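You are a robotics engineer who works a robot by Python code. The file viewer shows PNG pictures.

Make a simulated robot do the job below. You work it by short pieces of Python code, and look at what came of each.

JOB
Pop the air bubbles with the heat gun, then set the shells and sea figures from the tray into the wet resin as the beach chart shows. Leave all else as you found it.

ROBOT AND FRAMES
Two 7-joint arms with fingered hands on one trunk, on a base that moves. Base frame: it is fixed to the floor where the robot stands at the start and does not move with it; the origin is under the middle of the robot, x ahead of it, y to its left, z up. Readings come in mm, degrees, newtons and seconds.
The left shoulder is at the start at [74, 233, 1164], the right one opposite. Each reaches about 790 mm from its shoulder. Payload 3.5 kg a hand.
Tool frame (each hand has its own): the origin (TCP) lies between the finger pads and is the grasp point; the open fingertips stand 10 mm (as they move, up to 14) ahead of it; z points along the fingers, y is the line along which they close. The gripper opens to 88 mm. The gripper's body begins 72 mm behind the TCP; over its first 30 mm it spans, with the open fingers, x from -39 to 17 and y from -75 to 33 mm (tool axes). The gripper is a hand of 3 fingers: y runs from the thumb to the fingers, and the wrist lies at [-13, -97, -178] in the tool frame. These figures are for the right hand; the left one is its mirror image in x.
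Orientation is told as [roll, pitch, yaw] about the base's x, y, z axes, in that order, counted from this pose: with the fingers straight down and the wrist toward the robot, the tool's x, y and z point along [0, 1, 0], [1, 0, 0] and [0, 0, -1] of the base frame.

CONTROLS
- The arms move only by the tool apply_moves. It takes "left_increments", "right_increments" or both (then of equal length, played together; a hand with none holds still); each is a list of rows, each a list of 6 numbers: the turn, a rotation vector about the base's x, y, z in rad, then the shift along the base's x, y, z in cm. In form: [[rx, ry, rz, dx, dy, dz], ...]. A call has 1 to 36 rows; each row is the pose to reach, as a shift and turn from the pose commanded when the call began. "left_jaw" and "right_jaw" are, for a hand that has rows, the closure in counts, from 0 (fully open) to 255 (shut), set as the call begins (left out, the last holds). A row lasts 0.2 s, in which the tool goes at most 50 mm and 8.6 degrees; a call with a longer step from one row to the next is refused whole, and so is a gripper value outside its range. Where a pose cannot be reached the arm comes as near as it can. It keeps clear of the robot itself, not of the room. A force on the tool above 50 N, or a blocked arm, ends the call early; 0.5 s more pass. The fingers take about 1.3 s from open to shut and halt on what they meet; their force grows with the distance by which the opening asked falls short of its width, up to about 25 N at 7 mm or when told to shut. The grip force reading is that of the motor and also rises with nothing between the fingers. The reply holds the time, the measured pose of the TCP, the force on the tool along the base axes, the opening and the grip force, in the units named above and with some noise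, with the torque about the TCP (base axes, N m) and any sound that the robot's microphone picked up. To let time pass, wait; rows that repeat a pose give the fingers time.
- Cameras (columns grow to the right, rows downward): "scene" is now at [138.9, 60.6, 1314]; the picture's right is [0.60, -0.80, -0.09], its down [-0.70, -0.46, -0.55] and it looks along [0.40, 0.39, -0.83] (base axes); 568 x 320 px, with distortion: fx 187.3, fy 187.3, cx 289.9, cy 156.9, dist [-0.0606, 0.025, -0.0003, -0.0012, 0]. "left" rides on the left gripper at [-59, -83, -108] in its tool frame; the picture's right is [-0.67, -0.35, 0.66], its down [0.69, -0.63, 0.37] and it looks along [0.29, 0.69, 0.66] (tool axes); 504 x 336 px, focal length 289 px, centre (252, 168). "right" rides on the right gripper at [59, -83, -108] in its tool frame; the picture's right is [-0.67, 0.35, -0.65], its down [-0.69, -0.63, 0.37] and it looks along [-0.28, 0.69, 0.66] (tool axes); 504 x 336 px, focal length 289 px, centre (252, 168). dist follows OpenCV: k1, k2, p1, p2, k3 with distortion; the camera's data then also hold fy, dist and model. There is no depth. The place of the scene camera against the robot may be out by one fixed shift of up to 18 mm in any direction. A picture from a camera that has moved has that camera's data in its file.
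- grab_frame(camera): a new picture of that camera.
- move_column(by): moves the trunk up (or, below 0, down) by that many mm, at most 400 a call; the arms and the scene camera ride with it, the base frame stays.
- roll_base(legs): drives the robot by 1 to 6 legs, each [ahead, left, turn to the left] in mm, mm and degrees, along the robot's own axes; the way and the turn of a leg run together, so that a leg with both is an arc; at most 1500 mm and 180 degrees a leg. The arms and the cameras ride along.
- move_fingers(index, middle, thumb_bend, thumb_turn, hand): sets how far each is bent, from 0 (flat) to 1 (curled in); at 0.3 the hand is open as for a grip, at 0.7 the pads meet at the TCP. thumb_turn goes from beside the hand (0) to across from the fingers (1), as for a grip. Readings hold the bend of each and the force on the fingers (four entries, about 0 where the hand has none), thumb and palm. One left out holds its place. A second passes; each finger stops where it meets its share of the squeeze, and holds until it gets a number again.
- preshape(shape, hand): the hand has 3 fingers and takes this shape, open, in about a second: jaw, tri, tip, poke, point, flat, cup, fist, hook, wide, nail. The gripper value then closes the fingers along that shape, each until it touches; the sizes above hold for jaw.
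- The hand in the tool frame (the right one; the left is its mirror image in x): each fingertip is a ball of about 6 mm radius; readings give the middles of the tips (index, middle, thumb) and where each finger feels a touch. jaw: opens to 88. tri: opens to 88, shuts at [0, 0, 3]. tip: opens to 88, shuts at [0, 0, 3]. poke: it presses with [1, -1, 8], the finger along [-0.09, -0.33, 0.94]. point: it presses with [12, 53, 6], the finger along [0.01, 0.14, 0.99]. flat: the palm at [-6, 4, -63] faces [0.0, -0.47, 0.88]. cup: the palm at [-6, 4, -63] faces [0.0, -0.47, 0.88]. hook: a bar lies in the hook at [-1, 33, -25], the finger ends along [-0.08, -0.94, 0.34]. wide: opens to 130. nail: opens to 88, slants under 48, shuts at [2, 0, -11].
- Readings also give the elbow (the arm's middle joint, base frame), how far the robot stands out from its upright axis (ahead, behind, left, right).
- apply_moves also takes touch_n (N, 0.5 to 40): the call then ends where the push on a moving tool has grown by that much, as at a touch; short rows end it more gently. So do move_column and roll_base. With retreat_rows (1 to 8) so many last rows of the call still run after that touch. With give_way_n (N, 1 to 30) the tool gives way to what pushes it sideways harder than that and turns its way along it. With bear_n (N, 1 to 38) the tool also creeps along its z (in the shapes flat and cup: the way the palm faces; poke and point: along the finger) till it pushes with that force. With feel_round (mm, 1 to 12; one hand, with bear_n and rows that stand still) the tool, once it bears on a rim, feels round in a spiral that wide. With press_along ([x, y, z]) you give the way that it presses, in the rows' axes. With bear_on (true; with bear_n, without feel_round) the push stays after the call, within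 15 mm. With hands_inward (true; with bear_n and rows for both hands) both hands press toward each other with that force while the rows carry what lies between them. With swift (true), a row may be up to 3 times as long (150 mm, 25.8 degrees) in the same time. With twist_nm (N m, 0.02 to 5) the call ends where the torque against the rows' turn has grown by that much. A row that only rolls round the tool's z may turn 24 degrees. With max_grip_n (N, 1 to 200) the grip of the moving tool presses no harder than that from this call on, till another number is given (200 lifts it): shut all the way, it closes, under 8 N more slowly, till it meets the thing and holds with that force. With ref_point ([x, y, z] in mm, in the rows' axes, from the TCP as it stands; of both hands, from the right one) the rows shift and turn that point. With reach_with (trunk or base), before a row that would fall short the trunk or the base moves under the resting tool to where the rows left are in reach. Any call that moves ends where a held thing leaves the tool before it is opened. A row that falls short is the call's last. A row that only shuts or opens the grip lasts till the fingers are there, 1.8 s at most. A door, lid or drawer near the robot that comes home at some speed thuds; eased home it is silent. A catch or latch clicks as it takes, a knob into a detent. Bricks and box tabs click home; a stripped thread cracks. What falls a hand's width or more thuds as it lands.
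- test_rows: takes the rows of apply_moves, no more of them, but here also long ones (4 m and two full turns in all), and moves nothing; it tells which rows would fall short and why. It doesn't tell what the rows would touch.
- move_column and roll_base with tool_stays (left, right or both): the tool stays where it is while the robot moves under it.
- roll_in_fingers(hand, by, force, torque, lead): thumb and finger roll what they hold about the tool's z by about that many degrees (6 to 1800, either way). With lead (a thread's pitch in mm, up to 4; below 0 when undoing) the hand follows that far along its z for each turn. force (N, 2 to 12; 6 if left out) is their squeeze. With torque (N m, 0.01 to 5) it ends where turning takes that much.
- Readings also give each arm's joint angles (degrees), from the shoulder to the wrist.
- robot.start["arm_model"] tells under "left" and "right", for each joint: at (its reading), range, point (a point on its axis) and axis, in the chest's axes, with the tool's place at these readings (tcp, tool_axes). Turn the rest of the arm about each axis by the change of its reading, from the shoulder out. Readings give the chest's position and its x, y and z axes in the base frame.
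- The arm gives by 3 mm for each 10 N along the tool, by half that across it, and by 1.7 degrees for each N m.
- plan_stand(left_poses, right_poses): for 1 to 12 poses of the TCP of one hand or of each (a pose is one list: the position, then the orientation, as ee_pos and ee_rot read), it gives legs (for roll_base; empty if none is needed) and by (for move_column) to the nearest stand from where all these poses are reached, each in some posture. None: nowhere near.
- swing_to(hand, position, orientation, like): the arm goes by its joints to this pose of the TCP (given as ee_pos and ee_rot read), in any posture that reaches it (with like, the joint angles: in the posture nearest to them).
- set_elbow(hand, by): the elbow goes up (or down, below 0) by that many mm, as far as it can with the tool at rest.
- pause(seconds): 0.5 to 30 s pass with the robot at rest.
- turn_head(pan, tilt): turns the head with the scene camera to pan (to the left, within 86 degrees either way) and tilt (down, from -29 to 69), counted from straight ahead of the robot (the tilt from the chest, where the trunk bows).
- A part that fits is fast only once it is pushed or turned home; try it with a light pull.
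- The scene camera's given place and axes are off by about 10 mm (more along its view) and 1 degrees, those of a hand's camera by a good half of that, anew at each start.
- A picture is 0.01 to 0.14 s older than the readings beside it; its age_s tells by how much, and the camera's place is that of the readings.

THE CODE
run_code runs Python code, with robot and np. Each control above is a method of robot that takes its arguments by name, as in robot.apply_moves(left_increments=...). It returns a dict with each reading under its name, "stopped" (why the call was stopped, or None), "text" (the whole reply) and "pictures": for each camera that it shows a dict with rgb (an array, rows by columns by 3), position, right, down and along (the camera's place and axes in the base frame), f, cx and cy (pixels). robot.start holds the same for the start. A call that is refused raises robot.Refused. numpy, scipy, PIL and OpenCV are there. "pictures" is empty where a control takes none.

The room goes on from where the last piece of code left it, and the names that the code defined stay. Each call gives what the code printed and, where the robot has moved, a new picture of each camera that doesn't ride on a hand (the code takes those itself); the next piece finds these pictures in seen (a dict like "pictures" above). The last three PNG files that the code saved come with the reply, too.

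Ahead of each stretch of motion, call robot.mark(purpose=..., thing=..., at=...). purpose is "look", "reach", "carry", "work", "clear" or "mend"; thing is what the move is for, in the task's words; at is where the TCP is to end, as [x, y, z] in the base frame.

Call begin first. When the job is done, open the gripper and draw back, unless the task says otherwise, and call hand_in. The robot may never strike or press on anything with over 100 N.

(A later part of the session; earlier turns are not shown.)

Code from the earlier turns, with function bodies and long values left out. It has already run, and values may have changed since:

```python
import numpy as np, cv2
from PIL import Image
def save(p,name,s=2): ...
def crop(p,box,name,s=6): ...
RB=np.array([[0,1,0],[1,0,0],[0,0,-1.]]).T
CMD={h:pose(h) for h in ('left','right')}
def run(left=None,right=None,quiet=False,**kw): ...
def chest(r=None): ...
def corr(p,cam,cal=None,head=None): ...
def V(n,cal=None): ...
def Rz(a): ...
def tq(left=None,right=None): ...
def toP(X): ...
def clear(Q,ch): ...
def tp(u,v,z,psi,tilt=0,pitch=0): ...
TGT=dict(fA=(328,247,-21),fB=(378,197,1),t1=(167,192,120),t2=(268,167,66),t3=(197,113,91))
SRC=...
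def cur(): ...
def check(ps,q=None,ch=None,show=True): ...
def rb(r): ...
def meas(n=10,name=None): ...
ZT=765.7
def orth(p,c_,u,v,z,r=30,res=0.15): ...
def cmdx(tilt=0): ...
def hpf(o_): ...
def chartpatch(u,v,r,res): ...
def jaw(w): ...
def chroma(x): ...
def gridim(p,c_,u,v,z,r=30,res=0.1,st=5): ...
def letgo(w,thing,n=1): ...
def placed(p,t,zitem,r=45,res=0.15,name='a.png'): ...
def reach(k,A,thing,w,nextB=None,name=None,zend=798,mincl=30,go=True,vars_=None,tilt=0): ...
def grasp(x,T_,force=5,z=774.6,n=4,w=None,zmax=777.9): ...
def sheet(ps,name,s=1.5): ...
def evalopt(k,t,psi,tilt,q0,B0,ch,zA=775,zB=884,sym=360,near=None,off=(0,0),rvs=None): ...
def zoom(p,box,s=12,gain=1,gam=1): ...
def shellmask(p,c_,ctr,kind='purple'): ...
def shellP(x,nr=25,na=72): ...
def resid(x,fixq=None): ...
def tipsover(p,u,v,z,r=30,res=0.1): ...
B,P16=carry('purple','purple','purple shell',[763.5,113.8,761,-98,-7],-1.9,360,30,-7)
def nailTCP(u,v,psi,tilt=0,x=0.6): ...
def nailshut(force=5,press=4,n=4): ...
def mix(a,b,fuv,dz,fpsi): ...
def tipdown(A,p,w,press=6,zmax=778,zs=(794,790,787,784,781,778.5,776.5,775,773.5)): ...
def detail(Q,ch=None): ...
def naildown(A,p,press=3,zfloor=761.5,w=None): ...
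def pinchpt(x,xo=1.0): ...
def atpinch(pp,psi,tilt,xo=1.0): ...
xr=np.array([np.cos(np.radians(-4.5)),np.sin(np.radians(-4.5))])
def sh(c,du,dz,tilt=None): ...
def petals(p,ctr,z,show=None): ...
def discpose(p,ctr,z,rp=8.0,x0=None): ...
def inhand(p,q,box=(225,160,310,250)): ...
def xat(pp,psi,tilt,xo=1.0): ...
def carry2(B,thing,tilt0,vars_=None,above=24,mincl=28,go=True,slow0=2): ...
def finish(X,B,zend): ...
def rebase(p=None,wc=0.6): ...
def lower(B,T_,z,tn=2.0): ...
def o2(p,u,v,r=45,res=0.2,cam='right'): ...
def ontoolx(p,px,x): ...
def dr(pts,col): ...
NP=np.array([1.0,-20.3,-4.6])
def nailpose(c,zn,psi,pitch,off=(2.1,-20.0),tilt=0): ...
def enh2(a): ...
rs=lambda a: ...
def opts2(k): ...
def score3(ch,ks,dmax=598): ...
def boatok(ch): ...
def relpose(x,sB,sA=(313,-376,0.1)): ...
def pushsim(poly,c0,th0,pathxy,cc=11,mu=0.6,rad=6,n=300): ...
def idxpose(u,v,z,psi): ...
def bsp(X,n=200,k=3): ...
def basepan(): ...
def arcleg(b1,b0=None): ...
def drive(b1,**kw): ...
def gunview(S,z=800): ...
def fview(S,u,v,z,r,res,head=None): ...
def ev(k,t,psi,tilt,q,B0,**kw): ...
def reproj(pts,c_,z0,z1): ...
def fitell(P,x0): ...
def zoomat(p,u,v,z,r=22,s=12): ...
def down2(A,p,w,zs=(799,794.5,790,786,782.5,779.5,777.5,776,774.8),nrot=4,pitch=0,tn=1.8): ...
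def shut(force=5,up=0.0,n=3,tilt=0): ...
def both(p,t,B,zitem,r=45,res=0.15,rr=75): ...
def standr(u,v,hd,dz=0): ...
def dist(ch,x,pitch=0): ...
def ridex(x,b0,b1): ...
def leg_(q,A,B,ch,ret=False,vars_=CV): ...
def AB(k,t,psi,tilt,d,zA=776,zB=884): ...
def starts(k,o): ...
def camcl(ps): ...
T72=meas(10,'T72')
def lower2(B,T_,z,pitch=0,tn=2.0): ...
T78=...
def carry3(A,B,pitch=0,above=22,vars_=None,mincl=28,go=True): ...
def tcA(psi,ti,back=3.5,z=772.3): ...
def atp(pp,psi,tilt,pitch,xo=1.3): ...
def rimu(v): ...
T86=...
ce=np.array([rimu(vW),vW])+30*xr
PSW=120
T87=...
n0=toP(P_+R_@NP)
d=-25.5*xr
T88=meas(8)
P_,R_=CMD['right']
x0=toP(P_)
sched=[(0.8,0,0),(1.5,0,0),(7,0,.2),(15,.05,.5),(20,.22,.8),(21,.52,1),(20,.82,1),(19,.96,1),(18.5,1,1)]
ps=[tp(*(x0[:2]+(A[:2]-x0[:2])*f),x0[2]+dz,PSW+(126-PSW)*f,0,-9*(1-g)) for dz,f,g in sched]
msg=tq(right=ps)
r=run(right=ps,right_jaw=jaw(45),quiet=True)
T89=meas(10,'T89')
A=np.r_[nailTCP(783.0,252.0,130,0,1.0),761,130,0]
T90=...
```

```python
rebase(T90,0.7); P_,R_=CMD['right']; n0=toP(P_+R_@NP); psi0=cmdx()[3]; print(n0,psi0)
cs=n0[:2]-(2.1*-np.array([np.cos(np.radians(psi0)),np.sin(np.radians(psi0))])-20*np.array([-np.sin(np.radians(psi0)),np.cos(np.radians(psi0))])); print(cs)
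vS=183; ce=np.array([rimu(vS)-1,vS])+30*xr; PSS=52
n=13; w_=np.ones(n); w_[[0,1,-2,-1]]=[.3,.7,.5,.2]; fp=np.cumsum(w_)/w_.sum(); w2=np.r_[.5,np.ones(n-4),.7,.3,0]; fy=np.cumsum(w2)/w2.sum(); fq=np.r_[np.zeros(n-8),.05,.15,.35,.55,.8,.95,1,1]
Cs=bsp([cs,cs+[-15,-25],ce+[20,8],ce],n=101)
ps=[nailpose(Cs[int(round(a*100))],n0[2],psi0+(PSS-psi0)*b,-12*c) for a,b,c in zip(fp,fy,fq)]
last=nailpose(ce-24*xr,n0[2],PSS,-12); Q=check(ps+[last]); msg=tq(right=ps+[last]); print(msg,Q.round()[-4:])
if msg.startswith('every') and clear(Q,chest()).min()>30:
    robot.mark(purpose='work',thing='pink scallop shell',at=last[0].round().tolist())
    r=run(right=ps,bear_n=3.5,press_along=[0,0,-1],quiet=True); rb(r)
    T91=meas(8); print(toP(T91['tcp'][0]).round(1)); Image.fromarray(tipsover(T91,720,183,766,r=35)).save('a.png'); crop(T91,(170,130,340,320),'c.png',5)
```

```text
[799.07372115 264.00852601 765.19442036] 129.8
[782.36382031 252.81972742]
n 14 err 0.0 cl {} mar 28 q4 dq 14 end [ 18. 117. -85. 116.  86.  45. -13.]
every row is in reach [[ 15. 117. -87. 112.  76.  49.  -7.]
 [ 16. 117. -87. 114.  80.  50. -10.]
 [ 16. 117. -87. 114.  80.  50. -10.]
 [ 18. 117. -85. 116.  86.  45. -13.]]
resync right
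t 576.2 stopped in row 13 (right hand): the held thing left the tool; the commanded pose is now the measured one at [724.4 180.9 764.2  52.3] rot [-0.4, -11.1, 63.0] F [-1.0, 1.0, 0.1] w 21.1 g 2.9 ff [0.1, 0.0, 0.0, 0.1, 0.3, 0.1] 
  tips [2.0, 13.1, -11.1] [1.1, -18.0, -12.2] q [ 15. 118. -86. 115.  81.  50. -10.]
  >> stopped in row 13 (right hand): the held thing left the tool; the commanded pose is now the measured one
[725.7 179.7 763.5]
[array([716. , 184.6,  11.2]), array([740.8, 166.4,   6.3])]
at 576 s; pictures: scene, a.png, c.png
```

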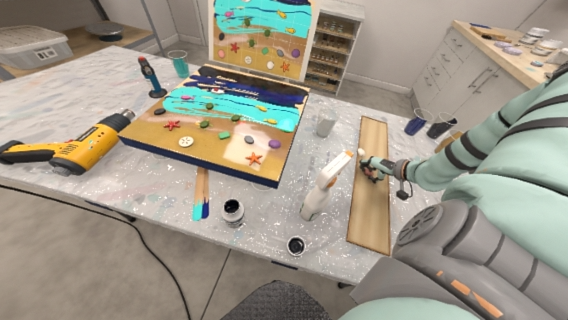

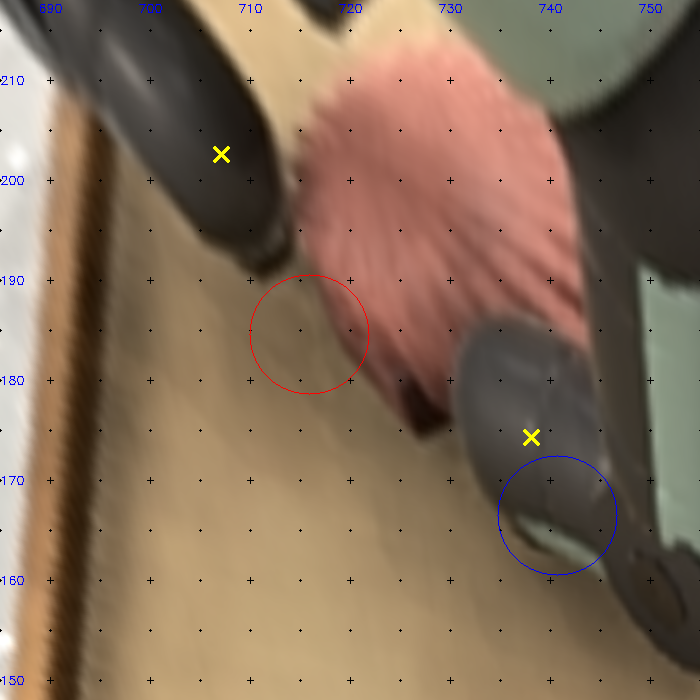

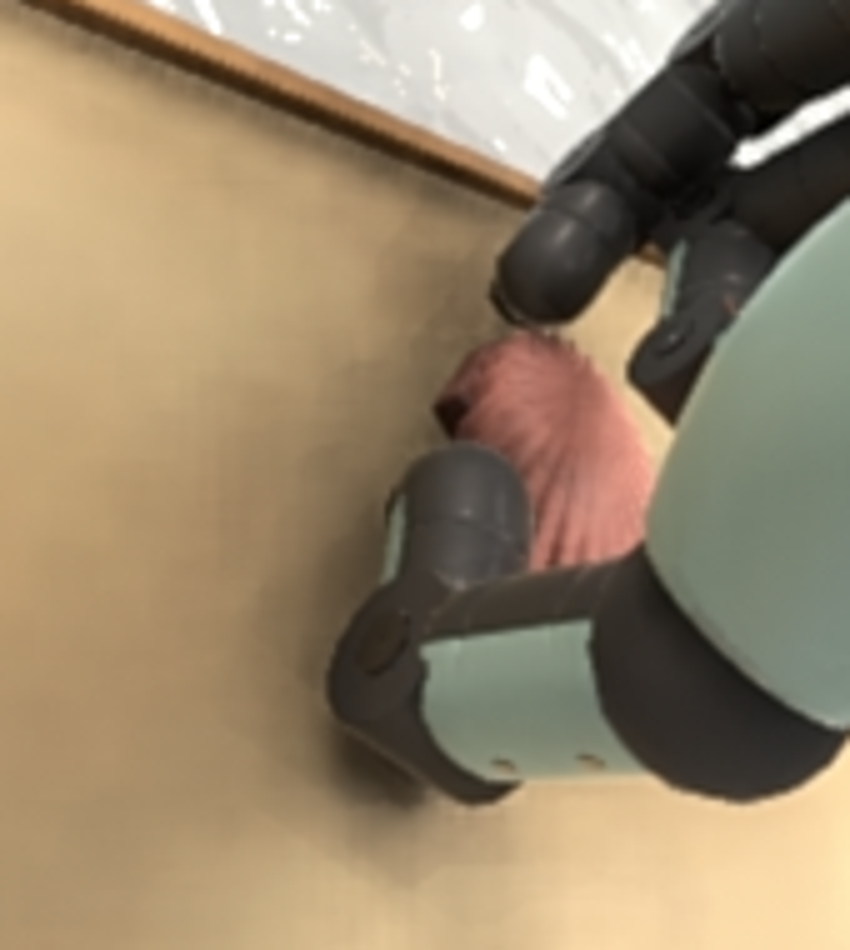

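```python
p=meas(10); T92=p
Image.fromarray(cv2.resize(p['rgb'],None,fx=2,fy=2,interpolation=cv2.INTER_CUBIC)).save('a.png')
im=tipsover(p,735,190,ZT+3,r=40,res=0.1); Image.fromarray(im).save('b.png')
print(cur(), CMD['right'], toP(p['tcp'][0]), toP(corr(p,'right')['position']))
print({k:v for k,v in TGT.items()}); print(SRC)
a=np.hstack([np.clip(chartpatch(*TGT[k][:2],35,0.1),0,255).astype(np.uint8) for k in TGT if 'scal' in k or 'white' in k]); Image.fromarray(a).save('c.png')
```

```text
[array([716. , 184.6,  11.2]), array([740.8, 166.4,   6.3])]
[724.37311594 180.85261653 764.2         52.3       ] (array([ 847.8, -539.2,  764.2]), array([[-0.89037463,  0.44549755,  0.09362136],
       [ 0.45517699,  0.87433817,  0.16836472],
       [-0.00685066,  0.19252197, -0.98126875]])) [725.70397239 179.70765752 763.51131596] [776.42999807  61.15383122 852.17045041]
{'fA': (328, 246.8, -20.6), 'fB': (378, 197.2, 1), 't1': (167.2, 192.4, 120), 't2': (267.6, 167.2, 66), 't3': (197.2, 113.2, 91), 'glass': (267.4, 92.5, 45), 'boat': (153.6, 276.2, 1.5), 'purple': (416.3, 112.3, 204), 'dollar': (186.9, 35.8, 36), 'ostar': (378.2, 43.4, 46), 'scallop': (42.7, 35.9, 311), 'grey': (342.5, 98.2, 150), 'rstar': (111.6, 77.3, 3.5), 'pfish': (72.4, 206.8, 197), 'black': (42.2, 112.1, 58), 'white': (302.1, 36.1, 263)}
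{'f1': (710, -16.3, 87.5), 'f2': (725.9, 36.9, 41.5), 'glass': (769.5, 2.0, 8), 'boat': (773.4, 51.2, 293), 'ta': (720.8, 121.8, 85.4), 'purple': (703.5, 182.8, 184), 'dollar': (624.7, 307.5, 20), 'ostar': (776.4, 194.6, 27.4), 'tb': (426, 202.5, 10.5), 'scallop': (783.0, 252.0, 260), 'grey': (738, 327.8, 90), 'rstar': (789.4, 322.6, 85.3), 'pfish': (741.6, 396.0, 93), 'black': (780.3, 388.5, -23), 'tc': (755.5, 346.4, 85), 'white': (799.4, 463.0, 70)}
at 576 s; pictures: a.png, b.png, c.png
```

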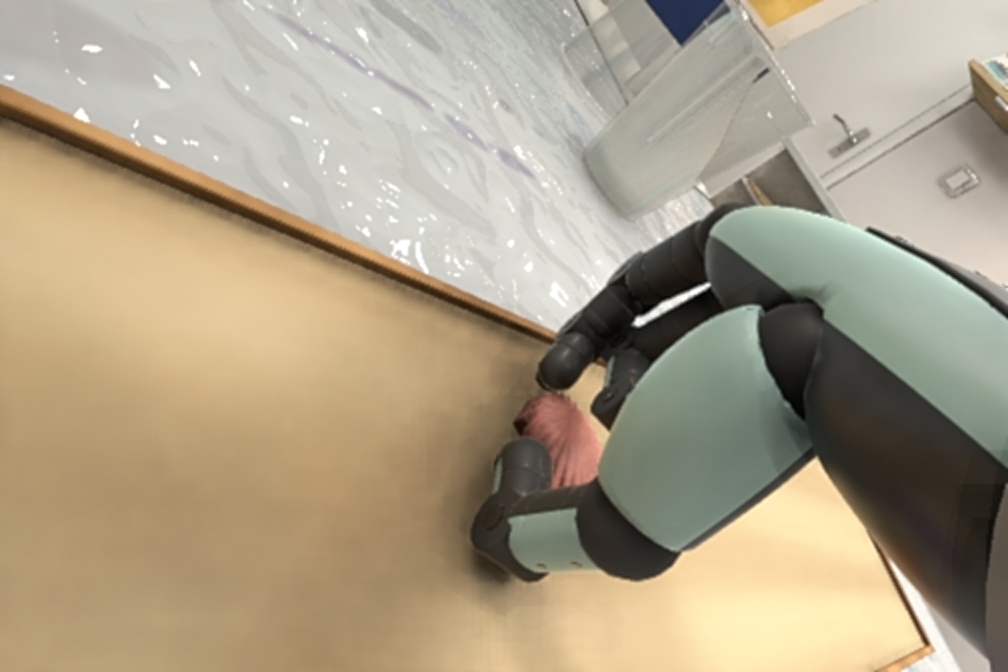

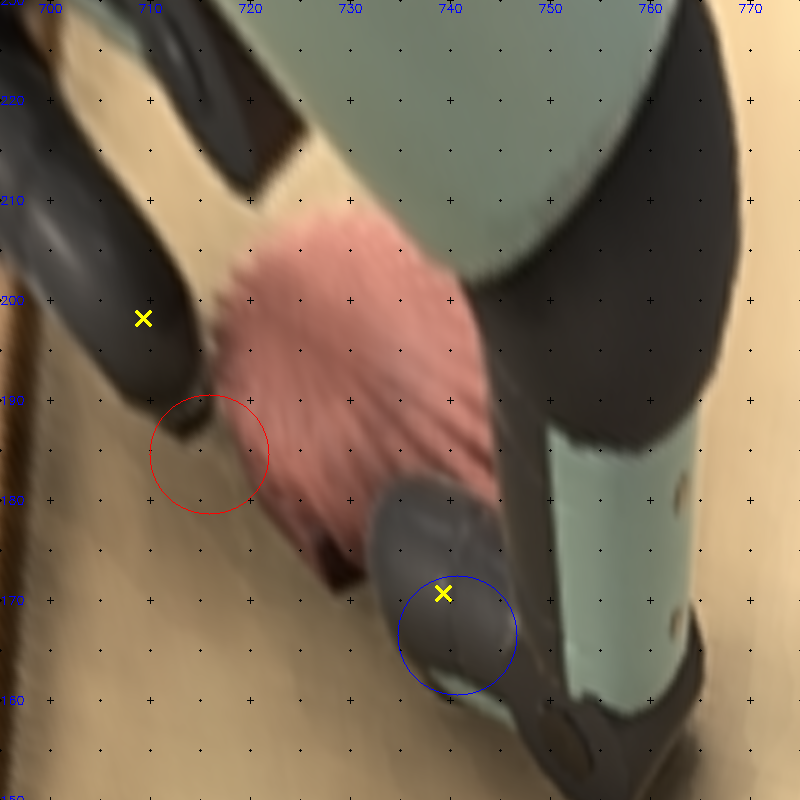

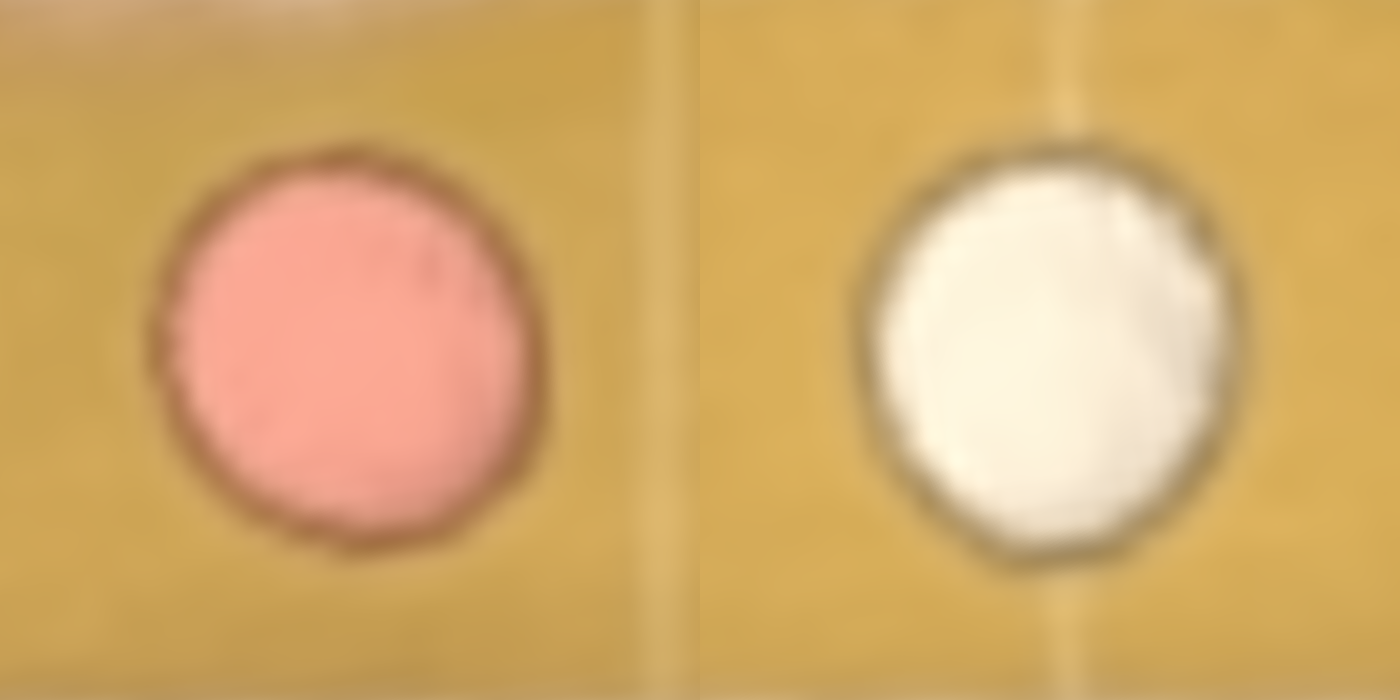

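```python
rebase(T92)
c0=cmdx(); print(c0)
n=nailTCP(737,193,80,0,1.0)
ps=[tp(c0[0],c0[1],766.5,52.3,0,-10),tp(c0[0]+0.5,c0[1]+0.5,774,54,0,-8),tp(c0[0]+3,c0[1]+3,783,60,0,-5),tp(c0[0]+7,c0[1]+7,789,67,0,-2.5),tp(n[0]-1,n[1]-1,792,74,0,-0.5),tp(n[0],n[1],793,80,0,0)]
Q=check(ps); print(tq(right=ps))
robot.mark(purpose='mend',thing='pink scallop shell',at=np.round(ps[-1][0]).tolist())
r=run(right=ps,right_jaw=jaw(45),quiet=True); rb(r)
p=meas(10); T93=p
Image.fromarray(cv2.resize(p['rgb'],None,fx=2,fy=2,interpolation=cv2.INTER_CUBIC)).save('a.png')
im=tipsover(p,735,190,ZT+2,r=40,res=0.1); Image.fromarray(im).save('b.png')
print(cur(), toP(p['tcp'][0]), toP(corr(p,'right')['position']))
```

```text
[725.17162981 180.16564112 763.78678958  52.3          0.        ]
n 6 err 0.0 cl {} mar 24 q2 dq 14 end [  8. 122. -72. 102.  30.  44.  26.]
every row is in reach
t 577.8 None at [738.8 192.9 792.3  79.8] rot [0.0, -0.3, 90.5] F [0.7, -0.1, 0.6] w 44.2 g 0.0 ff [0.0, 0.0, 0.0, 0.0, 0.0, 0.1] 
  tips [-0.1, 27.3, -11.5] [0.1, -28.9, -11.0] q [  8. 122. -73. 102.  31.  46.  24.]
[array([710.9, 199. ,  38.4]), array([766.2, 188.7,  37.6])]
[738.75837414 192.89106935 792.3         79.8       ] [737.69826266 193.99600115 792.43511333] [819.02984124 116.83745902 901.61660593]
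at 578 s; pictures: scene, a.png, b.png
```

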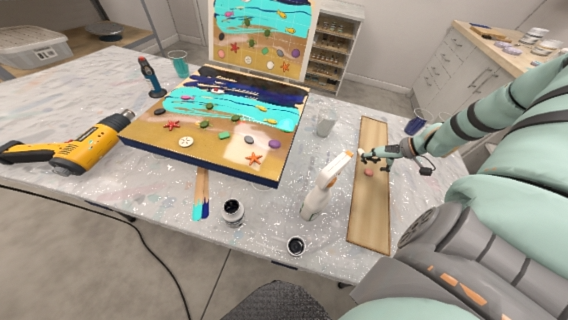

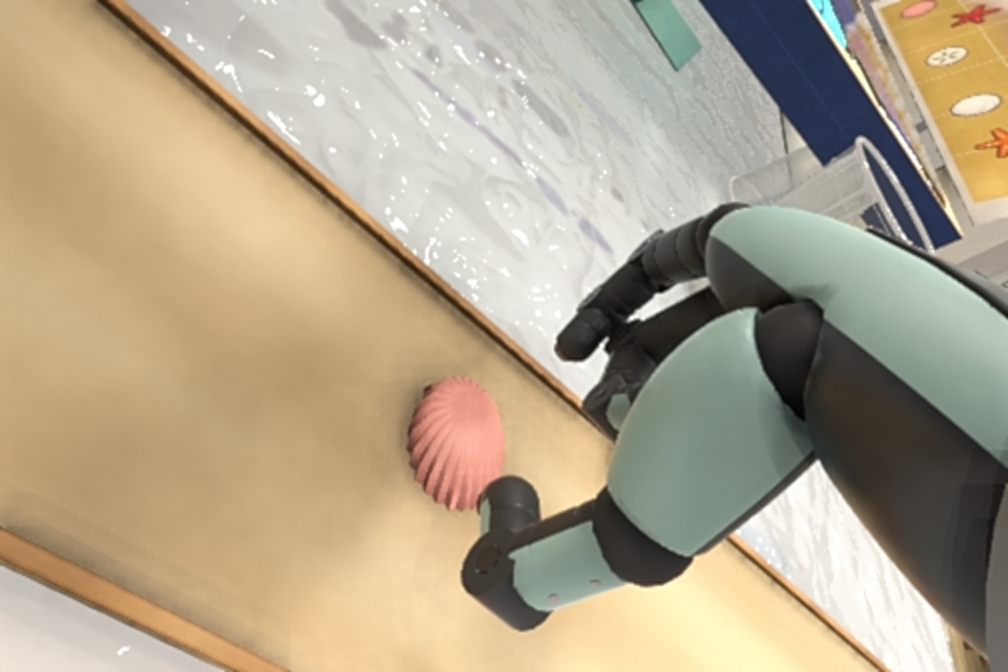

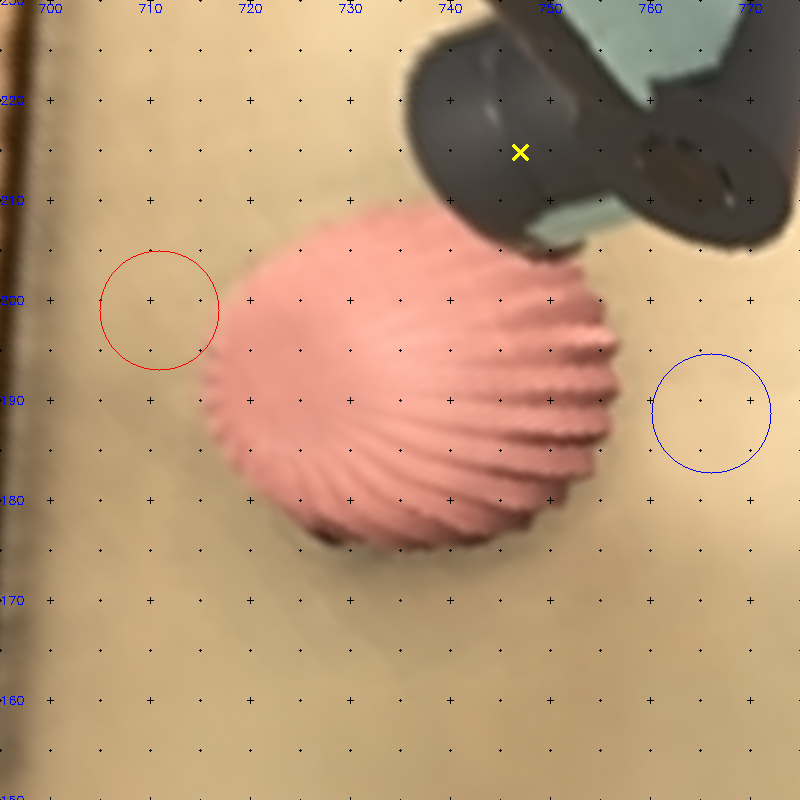

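```python
p=meas(30); T93=p
a=zoom(p,(195,178,265,265),11); Image.fromarray(a).save('a.png')
c_=corr(p,'right')
ims=[gridim(p,c_,738,192,ZT+h,r=27,res=0.08) for h in (0,8)]
im=np.hstack(ims).astype(np.float32); g=cv2.GaussianBlur(im,(0,0),14); Image.fromarray(np.clip(im+1.5*(im-g),0,255).astype(np.uint8)).save('b.png')
for k in sorted([k for k in globals() if k[0]=='T' and k[1:].isdigit()],key=lambda k:int(k[1:]))[-16:]:
    q=globals()[k]
    try:
        P_,R_=q['tcp']; M=Rz(-10.7)@R_@RB.T
        print(k,q['r']['t'],toP(P_).round(1),round(np.degrees(np.arctan2(M[1,0],M[0,0])),1),q['r']['right_width'],q['r']['right_grasp_force'],[l for l in q['r']['text'].split('\n') if l.startswith('right_touch')])
    except Exception as e: print(k,e)
```

```text
T78 509.9 [734.3 330.8 785. ] 89.1 33.4 0.0 []
T79 520.4 [343.9  98.  889.5] 149.0 18.3 3.4 ['right_touch: [[1.3, 10.8, -10.7], -, [0.7, -11.6, -9.6]]']
T80 523.6 [340.1  98.  867.7] 149.0 29.7 0.0 []
T81 528.9 [745.4 468.2 786.6] 74.1 30.2 0.1 []
T82 534.7 [755.7 336.5 760.3] 80.4 16.6 2.7 ['right_touch: [[3.7, 8.9, -6.1], -, [3.1, -12.1, -8.2]]']
T83 546.4 [170.6 188.5 887. ] 115.7 17.4 3.0 ['right_touch: [[-0.2, 10.1, -7.8], -, [0.2, -10.6, -10.1]]']
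T84 549.0 [167.7 191.3 869.5] 115.7 27.9 0.1 []
T85 554.3 [800.7 463.6 784.7] 7.8 44.8 0.1 []
T86 558.8 [799.5 464.  760.5] 19.7 32.3 2.8 ['right_touch: [[2.3, 18.7, -6.6], -, [-0.4, -20.2, -4.6]]']
T87 562.6 [736.  271.6 764.8] 120.0 31.4 2.8 ['right_touch: [[-1.2, 17.8, -8.7], -, [-2.4, -19.1, -5.2]]']
T88 564.1 [710.1 272.7 764.7] 119.9 31.4 3.3 ['right_touch: [[0.1, 16.8, -9.0], -, [-1.0, -19.2, -5.9]]']
T89 568.6 [781.4 253.2 782.4] 125.8 43.3 0.1 []
T90 572.7 [783.  252.  760.4] 129.6 32.3 2.8 ['right_touch: [[3.1, 18.0, -6.9], -, [-2.1, -19.7, -5.0]]']
T91 576.2 [725.7 179.7 763.5] 52.1 21.1 2.9 []
T92 576.2 [725.7 179.7 763.5] 52.1 21.1 2.9 []
T93 577.8 [737.7 194.  792.4] 79.7 44.2 0.0 []
at 578 s; pictures: a.png, b.png
```

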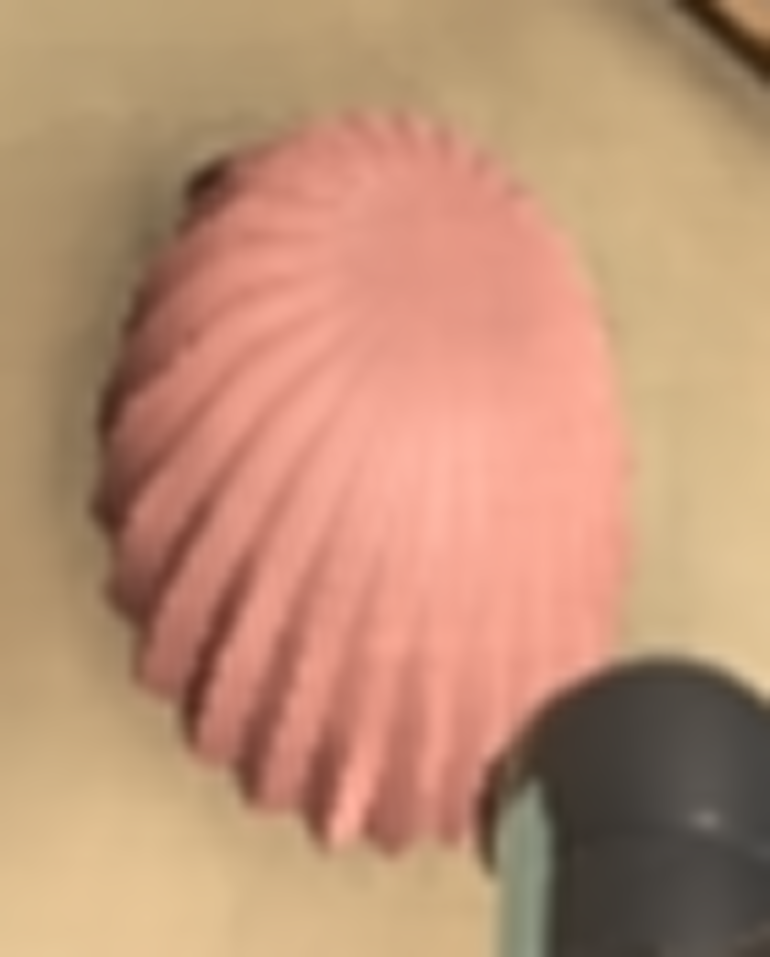

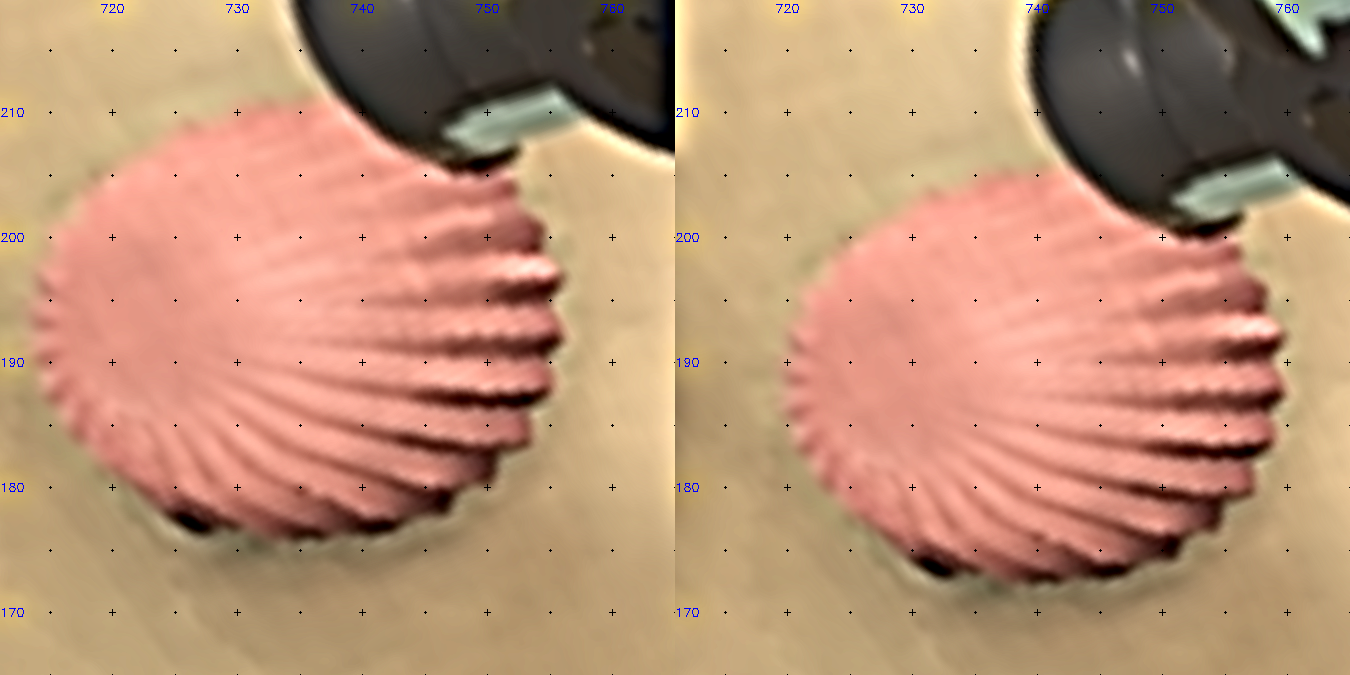

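```python
ims=[]
for q,(u,v) in ((T89,(783,252)),(T90,(783,252)),(T93,(738,193.8))):
    c_=corr(q,'right'); print(toP(c_['position']).round(1))
    im=gridim(q,c_,u,v,ZT+0.5,r=28,res=0.1); cv2.circle(im,(280,280),180,(0,0,255),1); ims.append(im)
Image.fromarray(np.hstack(ims)).save('a.png')
ims=[]
for q in (T86,T87,T88,T90):
    ims.append(zoom(q,(225,160,310,250),5))
Image.fromarray(np.hstack(ims)).save('b.png')
print([k for k in V][-40:])
for q in (T86,T87,T88,T90,T91): print(q['r']['right_fingertips'],q['r']['right_finger forces'],q['r']['right_wrist_force'])
```

```text
[893.7 258.5 891.3]
[894.2 264.8 869.7]
[819.  116.8 901.6]
Traceback (most recent call last):
  File "code372", line 10, in <module>
    print([k for k in V][-40:])
                      ^
TypeError: 'function' object is not iterable
at 578 s; pictures: a.png, b.png
```

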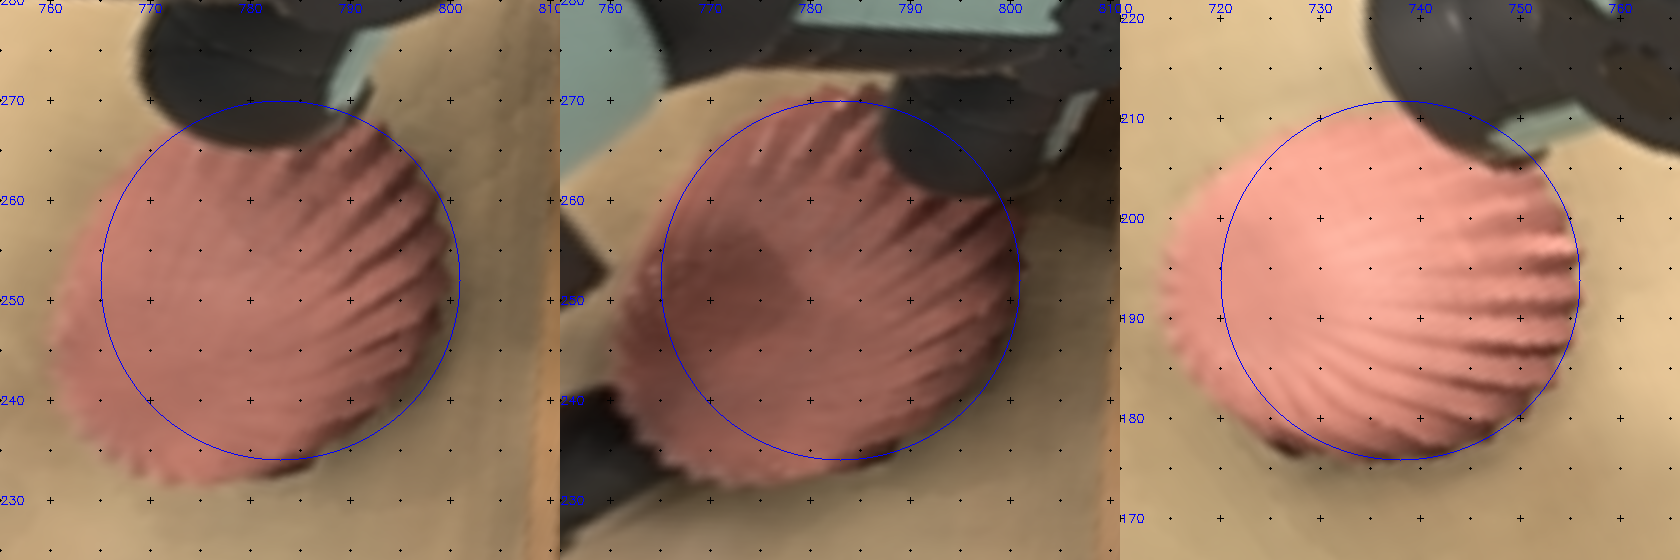

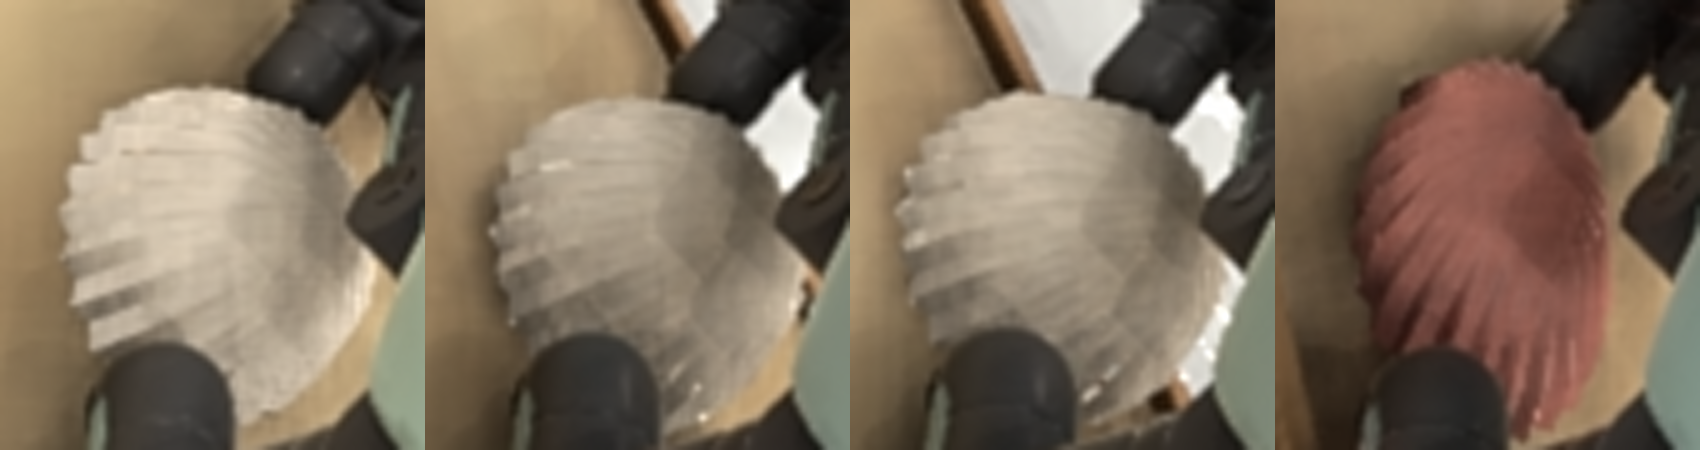

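```python
cands=[]
for k,q in list(globals().items()):
    if isinstance(q,dict) and 'f32' in q and 'tcp' in q and 'r' in q and k not in('p','q'):
        try:
            if q['r']['t']>572: continue
            c_=corr(q,'right'); C=toP(c_['position']); d=np.linalg.norm(C-[783,252,ZT])
            if d>330: continue
            im=np.clip(orth(q,c_,783,252,ZT+0.5,30,0.2),0,255)
            pink=((im[...,0]>im[...,1]*1.3)&(im[...,0]>90)&(np.abs(im[...,1]-im[...,2])<28)).mean()
            if pink>0.15: cands.append((k,q['r']['t'],round(d),round(np.degrees(np.arctan2(C[1]-252,C[0]-783))),round(np.degrees(np.arcsin((C[2]-ZT)/d))),round(pink,2)))
        except Exception as e: pass
cands.sort(key=lambda x:x[3])
for c in cands: print(c)
ims=[]
for c in cands[:18]:
    q=globals()[c[0]]; im=gridim(q,corr(q,'right'),783,252,ZT+0.5,r=30,res=0.2,st=10); cv2.putText(im,c[0]+' '+str(c[3]),(100,290),0,0.6,(255,255,255),2); ims.append(im)
while len(ims)%6: ims.append(ims[0]*0)
Image.fromarray(np.vstack([np.hstack(ims[i:i+6]) for i in range(0,len(ims),6)])).save('a.png')
```

```text
('T19', 248.5, 172, -157, 50, np.float64(0.2))
('T18', 247.6, 172, -156, 49, np.float64(0.2))
('P16', 265.5, 230, -154, 55, np.float64(0.26))
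('T27', 265.5, 230, -154, 55, np.float64(0.24))
('T43', 304.0, 242, -145, 24, np.float64(0.18))
('T36', 284.3, 198, -141, 39, np.float64(0.26))
('T34', 281.5, 193, -140, 38, np.float64(0.22))
('T35', 283.0, 194, -140, 38, np.float64(0.25))
('T33', 276.3, 201, -138, 42, np.float64(0.26))
('T28', 268.3, 187, -132, 43, np.float64(0.28))
('T29', 271.1, 171, -131, 38, np.float64(0.27))
('T30', 272.4, 170, -131, 38, np.float64(0.27))
('cT4', 167.5, 246, -126, 30, np.float64(0.25))
('T4', 167.5, 236, -125, 31, np.float64(0.25))
('cT3', 165.7, 243, -125, 30, np.float64(0.21))
('T3', 165.7, 233, -124, 30, np.float64(0.21))
('T10', 185.7, 198, -119, 37, np.float64(0.22))
('T9', 182.6, 216, -118, 41, np.float64(0.21))
('T31', 273.9, 188, -118, 36, np.float64(0.22))
('T32', 273.9, 188, -118, 36, np.float64(0.23))
('T61', 376.0, 324, -109, 28, np.float64(0.24))
('T51', 332.8, 210, -92, 24, np.float64(0.19))
('T89', 568.6, 168, 3, 49, np.float64(0.3))
('T82', 534.7, 116, 7, 59, np.float64(0.31))
('G', 538.4, 118, 12, 59, np.float64(0.32))
('H1', 539.4, 123, 13, 61, np.float64(0.31))
('H2', 540.9, 123, 13, 61, np.float64(0.31))
('T87', 562.6, 122, 16, 46, np.float64(0.34))
('T78', 509.9, 137, 20, 70, np.float64(0.29))
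('T88', 564.1, 109, 23, 58, np.float64(0.33))
('T69', 457.0, 281, 125, 32, np.float64(0.22))
('T72', 474.5, 219, 163, 41, np.float64(0.25))
at 578 s; pictures: a.png
```

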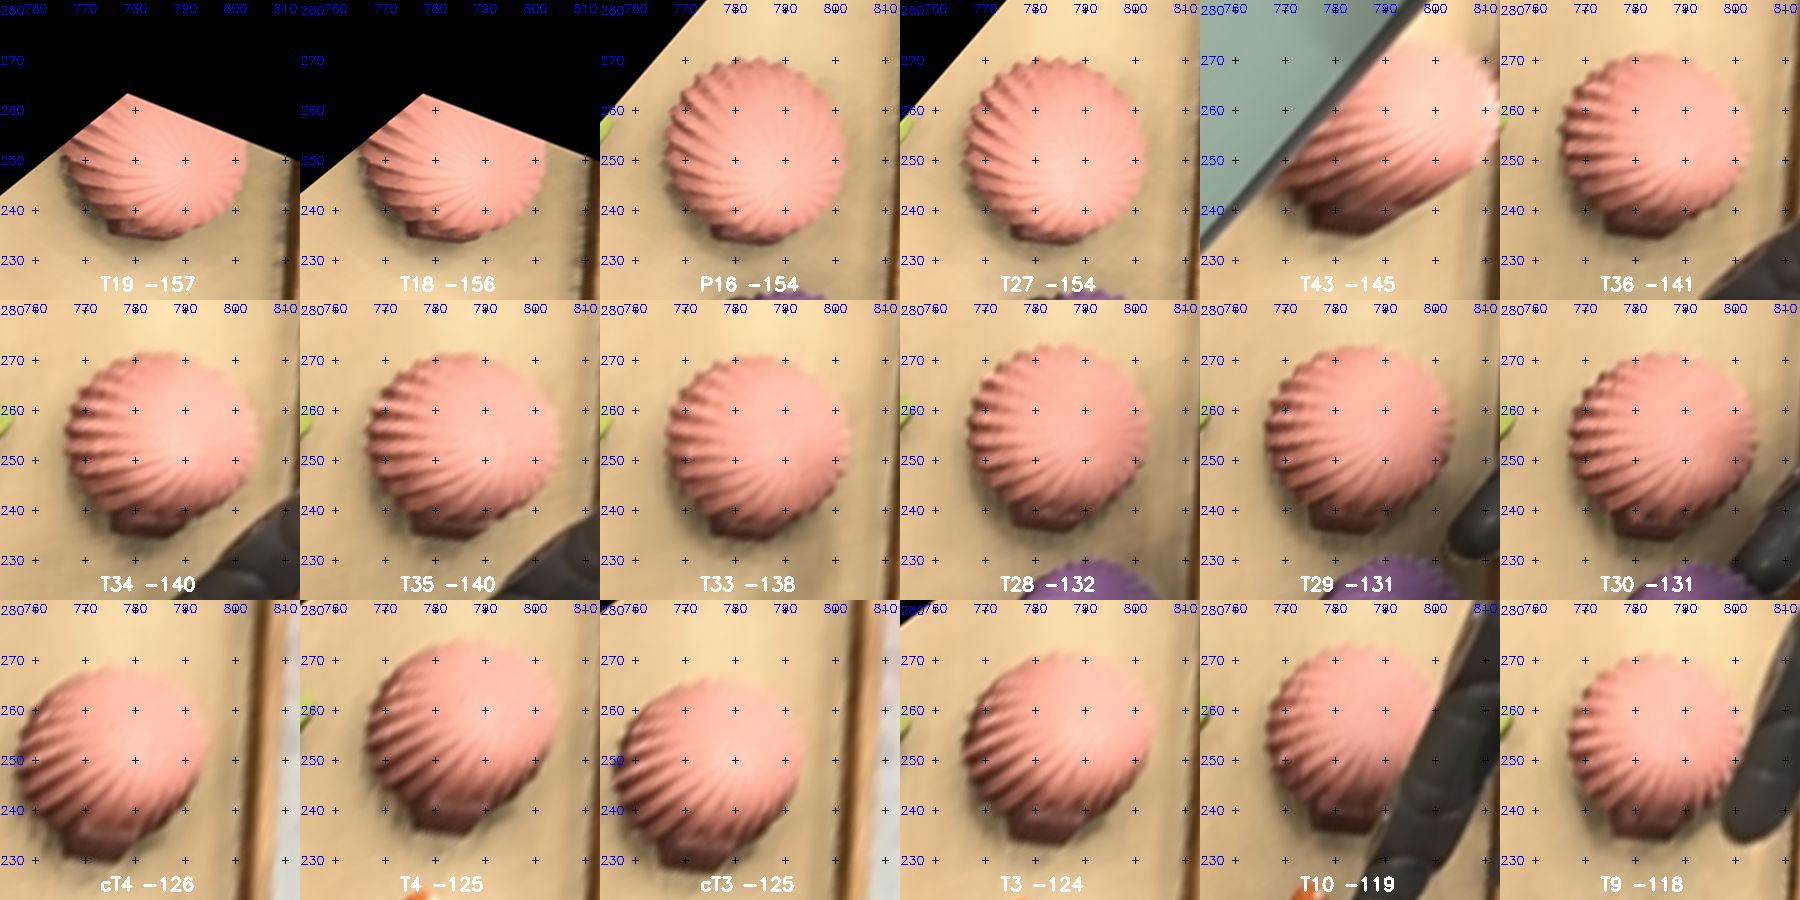

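```python
def pinkmask(im): 
    return np.clip(((im[...,0]/np.maximum(im[...,1],1))-1.22)/0.12,0,1)*(im[...,0]>60)
res=0.1;r=30
a=orth(T89,corr(T89,'right'),783,252.5,ZT+3,r,res); b=orth(T93,corr(T93,'right'),738.3,192.8,ZT+3,r,res)
ma,mb=pinkmask(a).astype(np.float32),pinkmask(b).astype(np.float32)
def hp(x):
    g=x.mean(2); return ((cv2.GaussianBlur(g,(0,0),2)-cv2.GaussianBlur(g,(0,0),14))/cv2.GaussianBlur(g,(0,0),14)).astype(np.float32)
ha,hb=hp(a),hp(b)
dk=lambda x: cv2.dilate(((x.max(2)<100)&(x[...,0]<x[...,1]*1.2)|(x[...,1]>x[...,0])).astype(np.uint8),np.ones((15,15)))
da,db=dk(a),dk(b)
from scipy.optimize import minimize
def warp(x,img): 
    M=cv2.getRotationMatrix2D((300,300),x[0],1); M[:,2]+=[x[1]/res,-x[2]/res]; return cv2.warpAffine(img,M,(600,600))
def cost(x,wt=0):
    v=(warp(x,da.astype(np.float32))<0.1)&(db==0); v[:, :20]=0
    yy,xx=np.mgrid[:600,:600]; v&=np.hypot(xx-280,yy-300)<270
    return ((warp(x,ma)-mb)[v]**2).mean()
for a0 in (-35,-45,-55):
    o=minimize(cost,[a0,0,0],method='Nelder-Mead',options=dict(initial_simplex=np.array([[a0,0,0],[a0+4,0,0],[a0,1,0],[a0,0,1]]),xatol=0.05)); print(o.x.round(2),o.fun)
wa=warp(o.x,a); im=np.clip(np.hstack([wa*1.25,b,0.5*(wa*1.25+b)]),0,255).astype(np.uint8); Image.fromarray(im).save('a.png')
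ims=[gridim(q,corr(q,'right'),783,252.5,ZT+0.5,r=26,res=0.1) for q in (P16,T78,T72)]
Image.fromarray(np.hstack(ims)).save('b.png')
```

```text
[-31.88   0.33  -0.17] 0.010274410247802734
[-41.16   0.21  -0.6 ] 0.009998876601457596
[-41.19   0.2   -0.61] 0.00999794714152813
at 578 s; pictures: a.png, b.png
```

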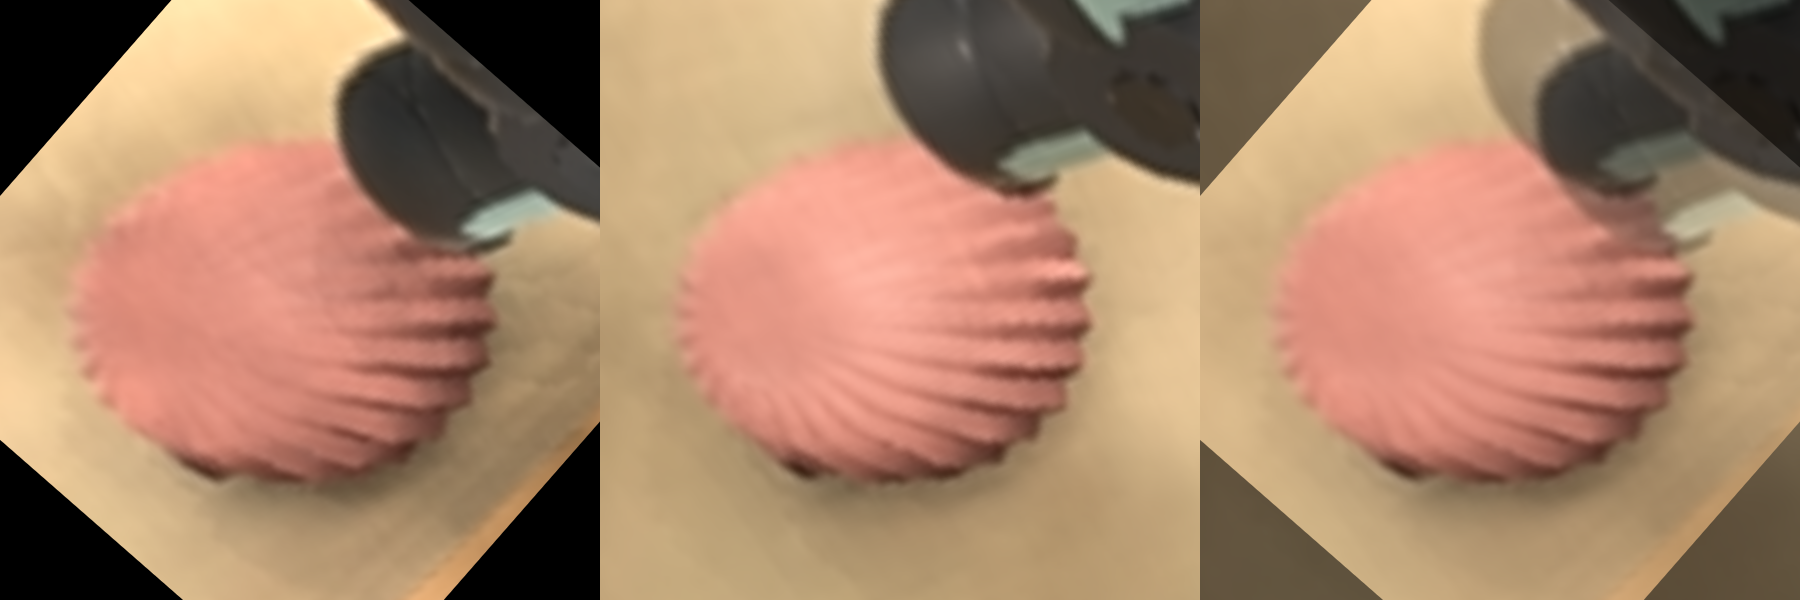

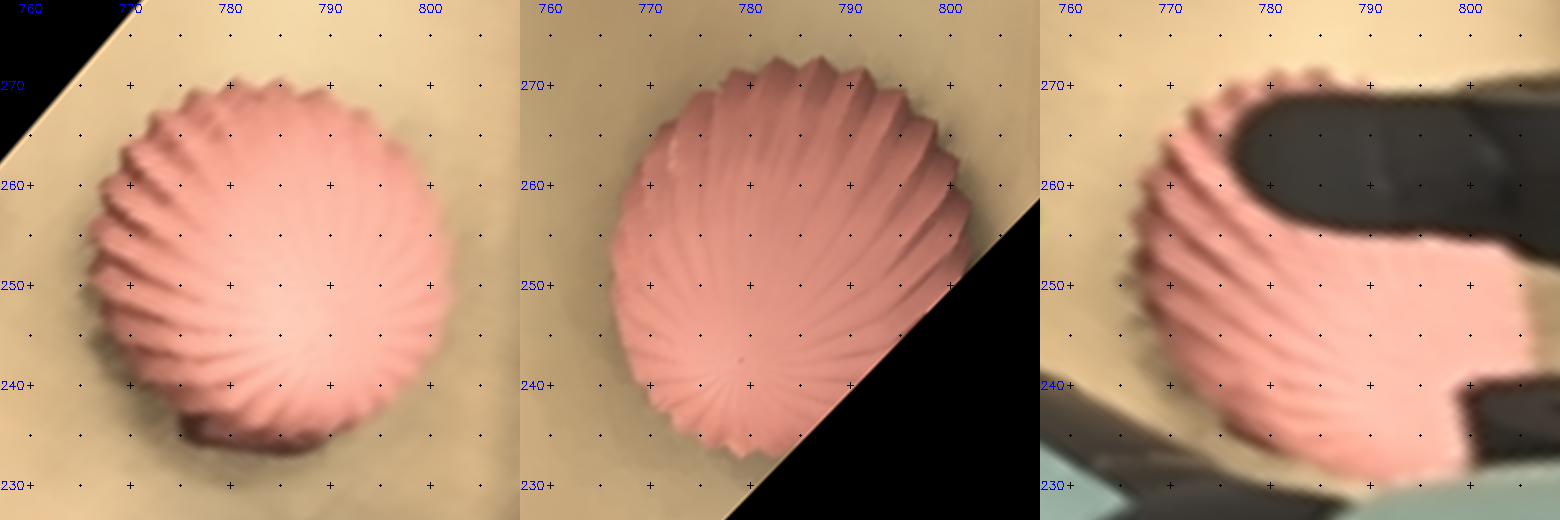

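```python
psi=71
A=np.r_[nailTCP(738.4,192.3,psi,0,1.4),761,psi,0]; print(A)
robot.mark(purpose='reach',thing='pink scallop shell',at=np.round(tp(*A)[0]).tolist())
ok=naildown(A,T93,press=4)
p=meas(6); im=tipsover(p,738,192,ZT+0.5,r=35,res=0.1); cv2.circle(im,(350+4,350-3),170,(0,255,0),1); print(toP(p['tcp'][0]).round(1))
if ok:
    T94=nailshut(3,4,n=5); im2=tipsover(T94,738,192,ZT+0.5,r=35,res=0.1); cv2.circle(im2,(350+4,350-3),170,(0,255,0),1); im=np.hstack([im,im2])
Image.fromarray(im).save('a.png')
```

```text
[738.85579542 193.62372601 761.          71.           0.        ]
resync right
t 580.5 stopped in row 11 (right hand): the force on the tool changed by as much as was asked; the commanded pose now lies on the row's line, as far along as the tool got at [738.1 194.4 761.   70.9] rot [-0.1, -0.2, 81.6] F [-0.2, 0.7, 0.4] w 44.2 g 0.0 ff [0.2, 0.0, 0.0, 0.0, 0.4, 0.0] 
  tips [-0.1, 27.3, -11.5] [-0.2, -28.9, -11.6] q [ 10. 118. -75. 103.  44.  38.  21.]
  >> right_touch: [-, -, [-2.8, -25.3, -3.7]]
t 581.3 None at [738.2 194.6 760.8  70.9] rot [-0.2, -0.2, 81.6] F [0.6, 0.8, 6.1] w 44.2 g 0.1 ff [1.2, 0.0, 0.0, 0.1, 4.7, 0.0] 
  tips [-0.1, 27.3, -11.5] [-0.2, -28.9, -11.6] q [ 10. 118. -75. 103.  44.  38.  21.]
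  >> right_touch: [[2.4, 26.4, -3.9], -, [-2.5, -24.8, -3.4]]
[array([711.4, 203.2,   6.2]), array([764.5, 184.8,   6.1])]
[737.2 194.2 760.4]
t 582.7 None at [738.1 194.2 761.8  70.9] rot [-0.2, -0.3, 81.6] F [0.7, -0.2, 5.0] w 31.4 g 3.1 ff [4.0, 0.1, 0.0, 0.0, 3.5, 0.0] 
  tips [1.2, 20.5, -10.8] [1.2, -24.0, -12.1] q [ 10. 118. -75. 103.  44.  38.  21.]
  >> right_touch: [[3.3, 17.0, -7.2], -, [-1.0, -18.9, -5.5]]
['right_mean force: [0.22, 0.42, 4.02]', 'right_bend: [0.68, 0.96, 0.44, 1.0]']
[736.9 194.6 759.9]
[array([717.2, 200.2,   5.1]), array([759.2, 185.5,   6.2])]
at 583 s; pictures: scene, a.png
```

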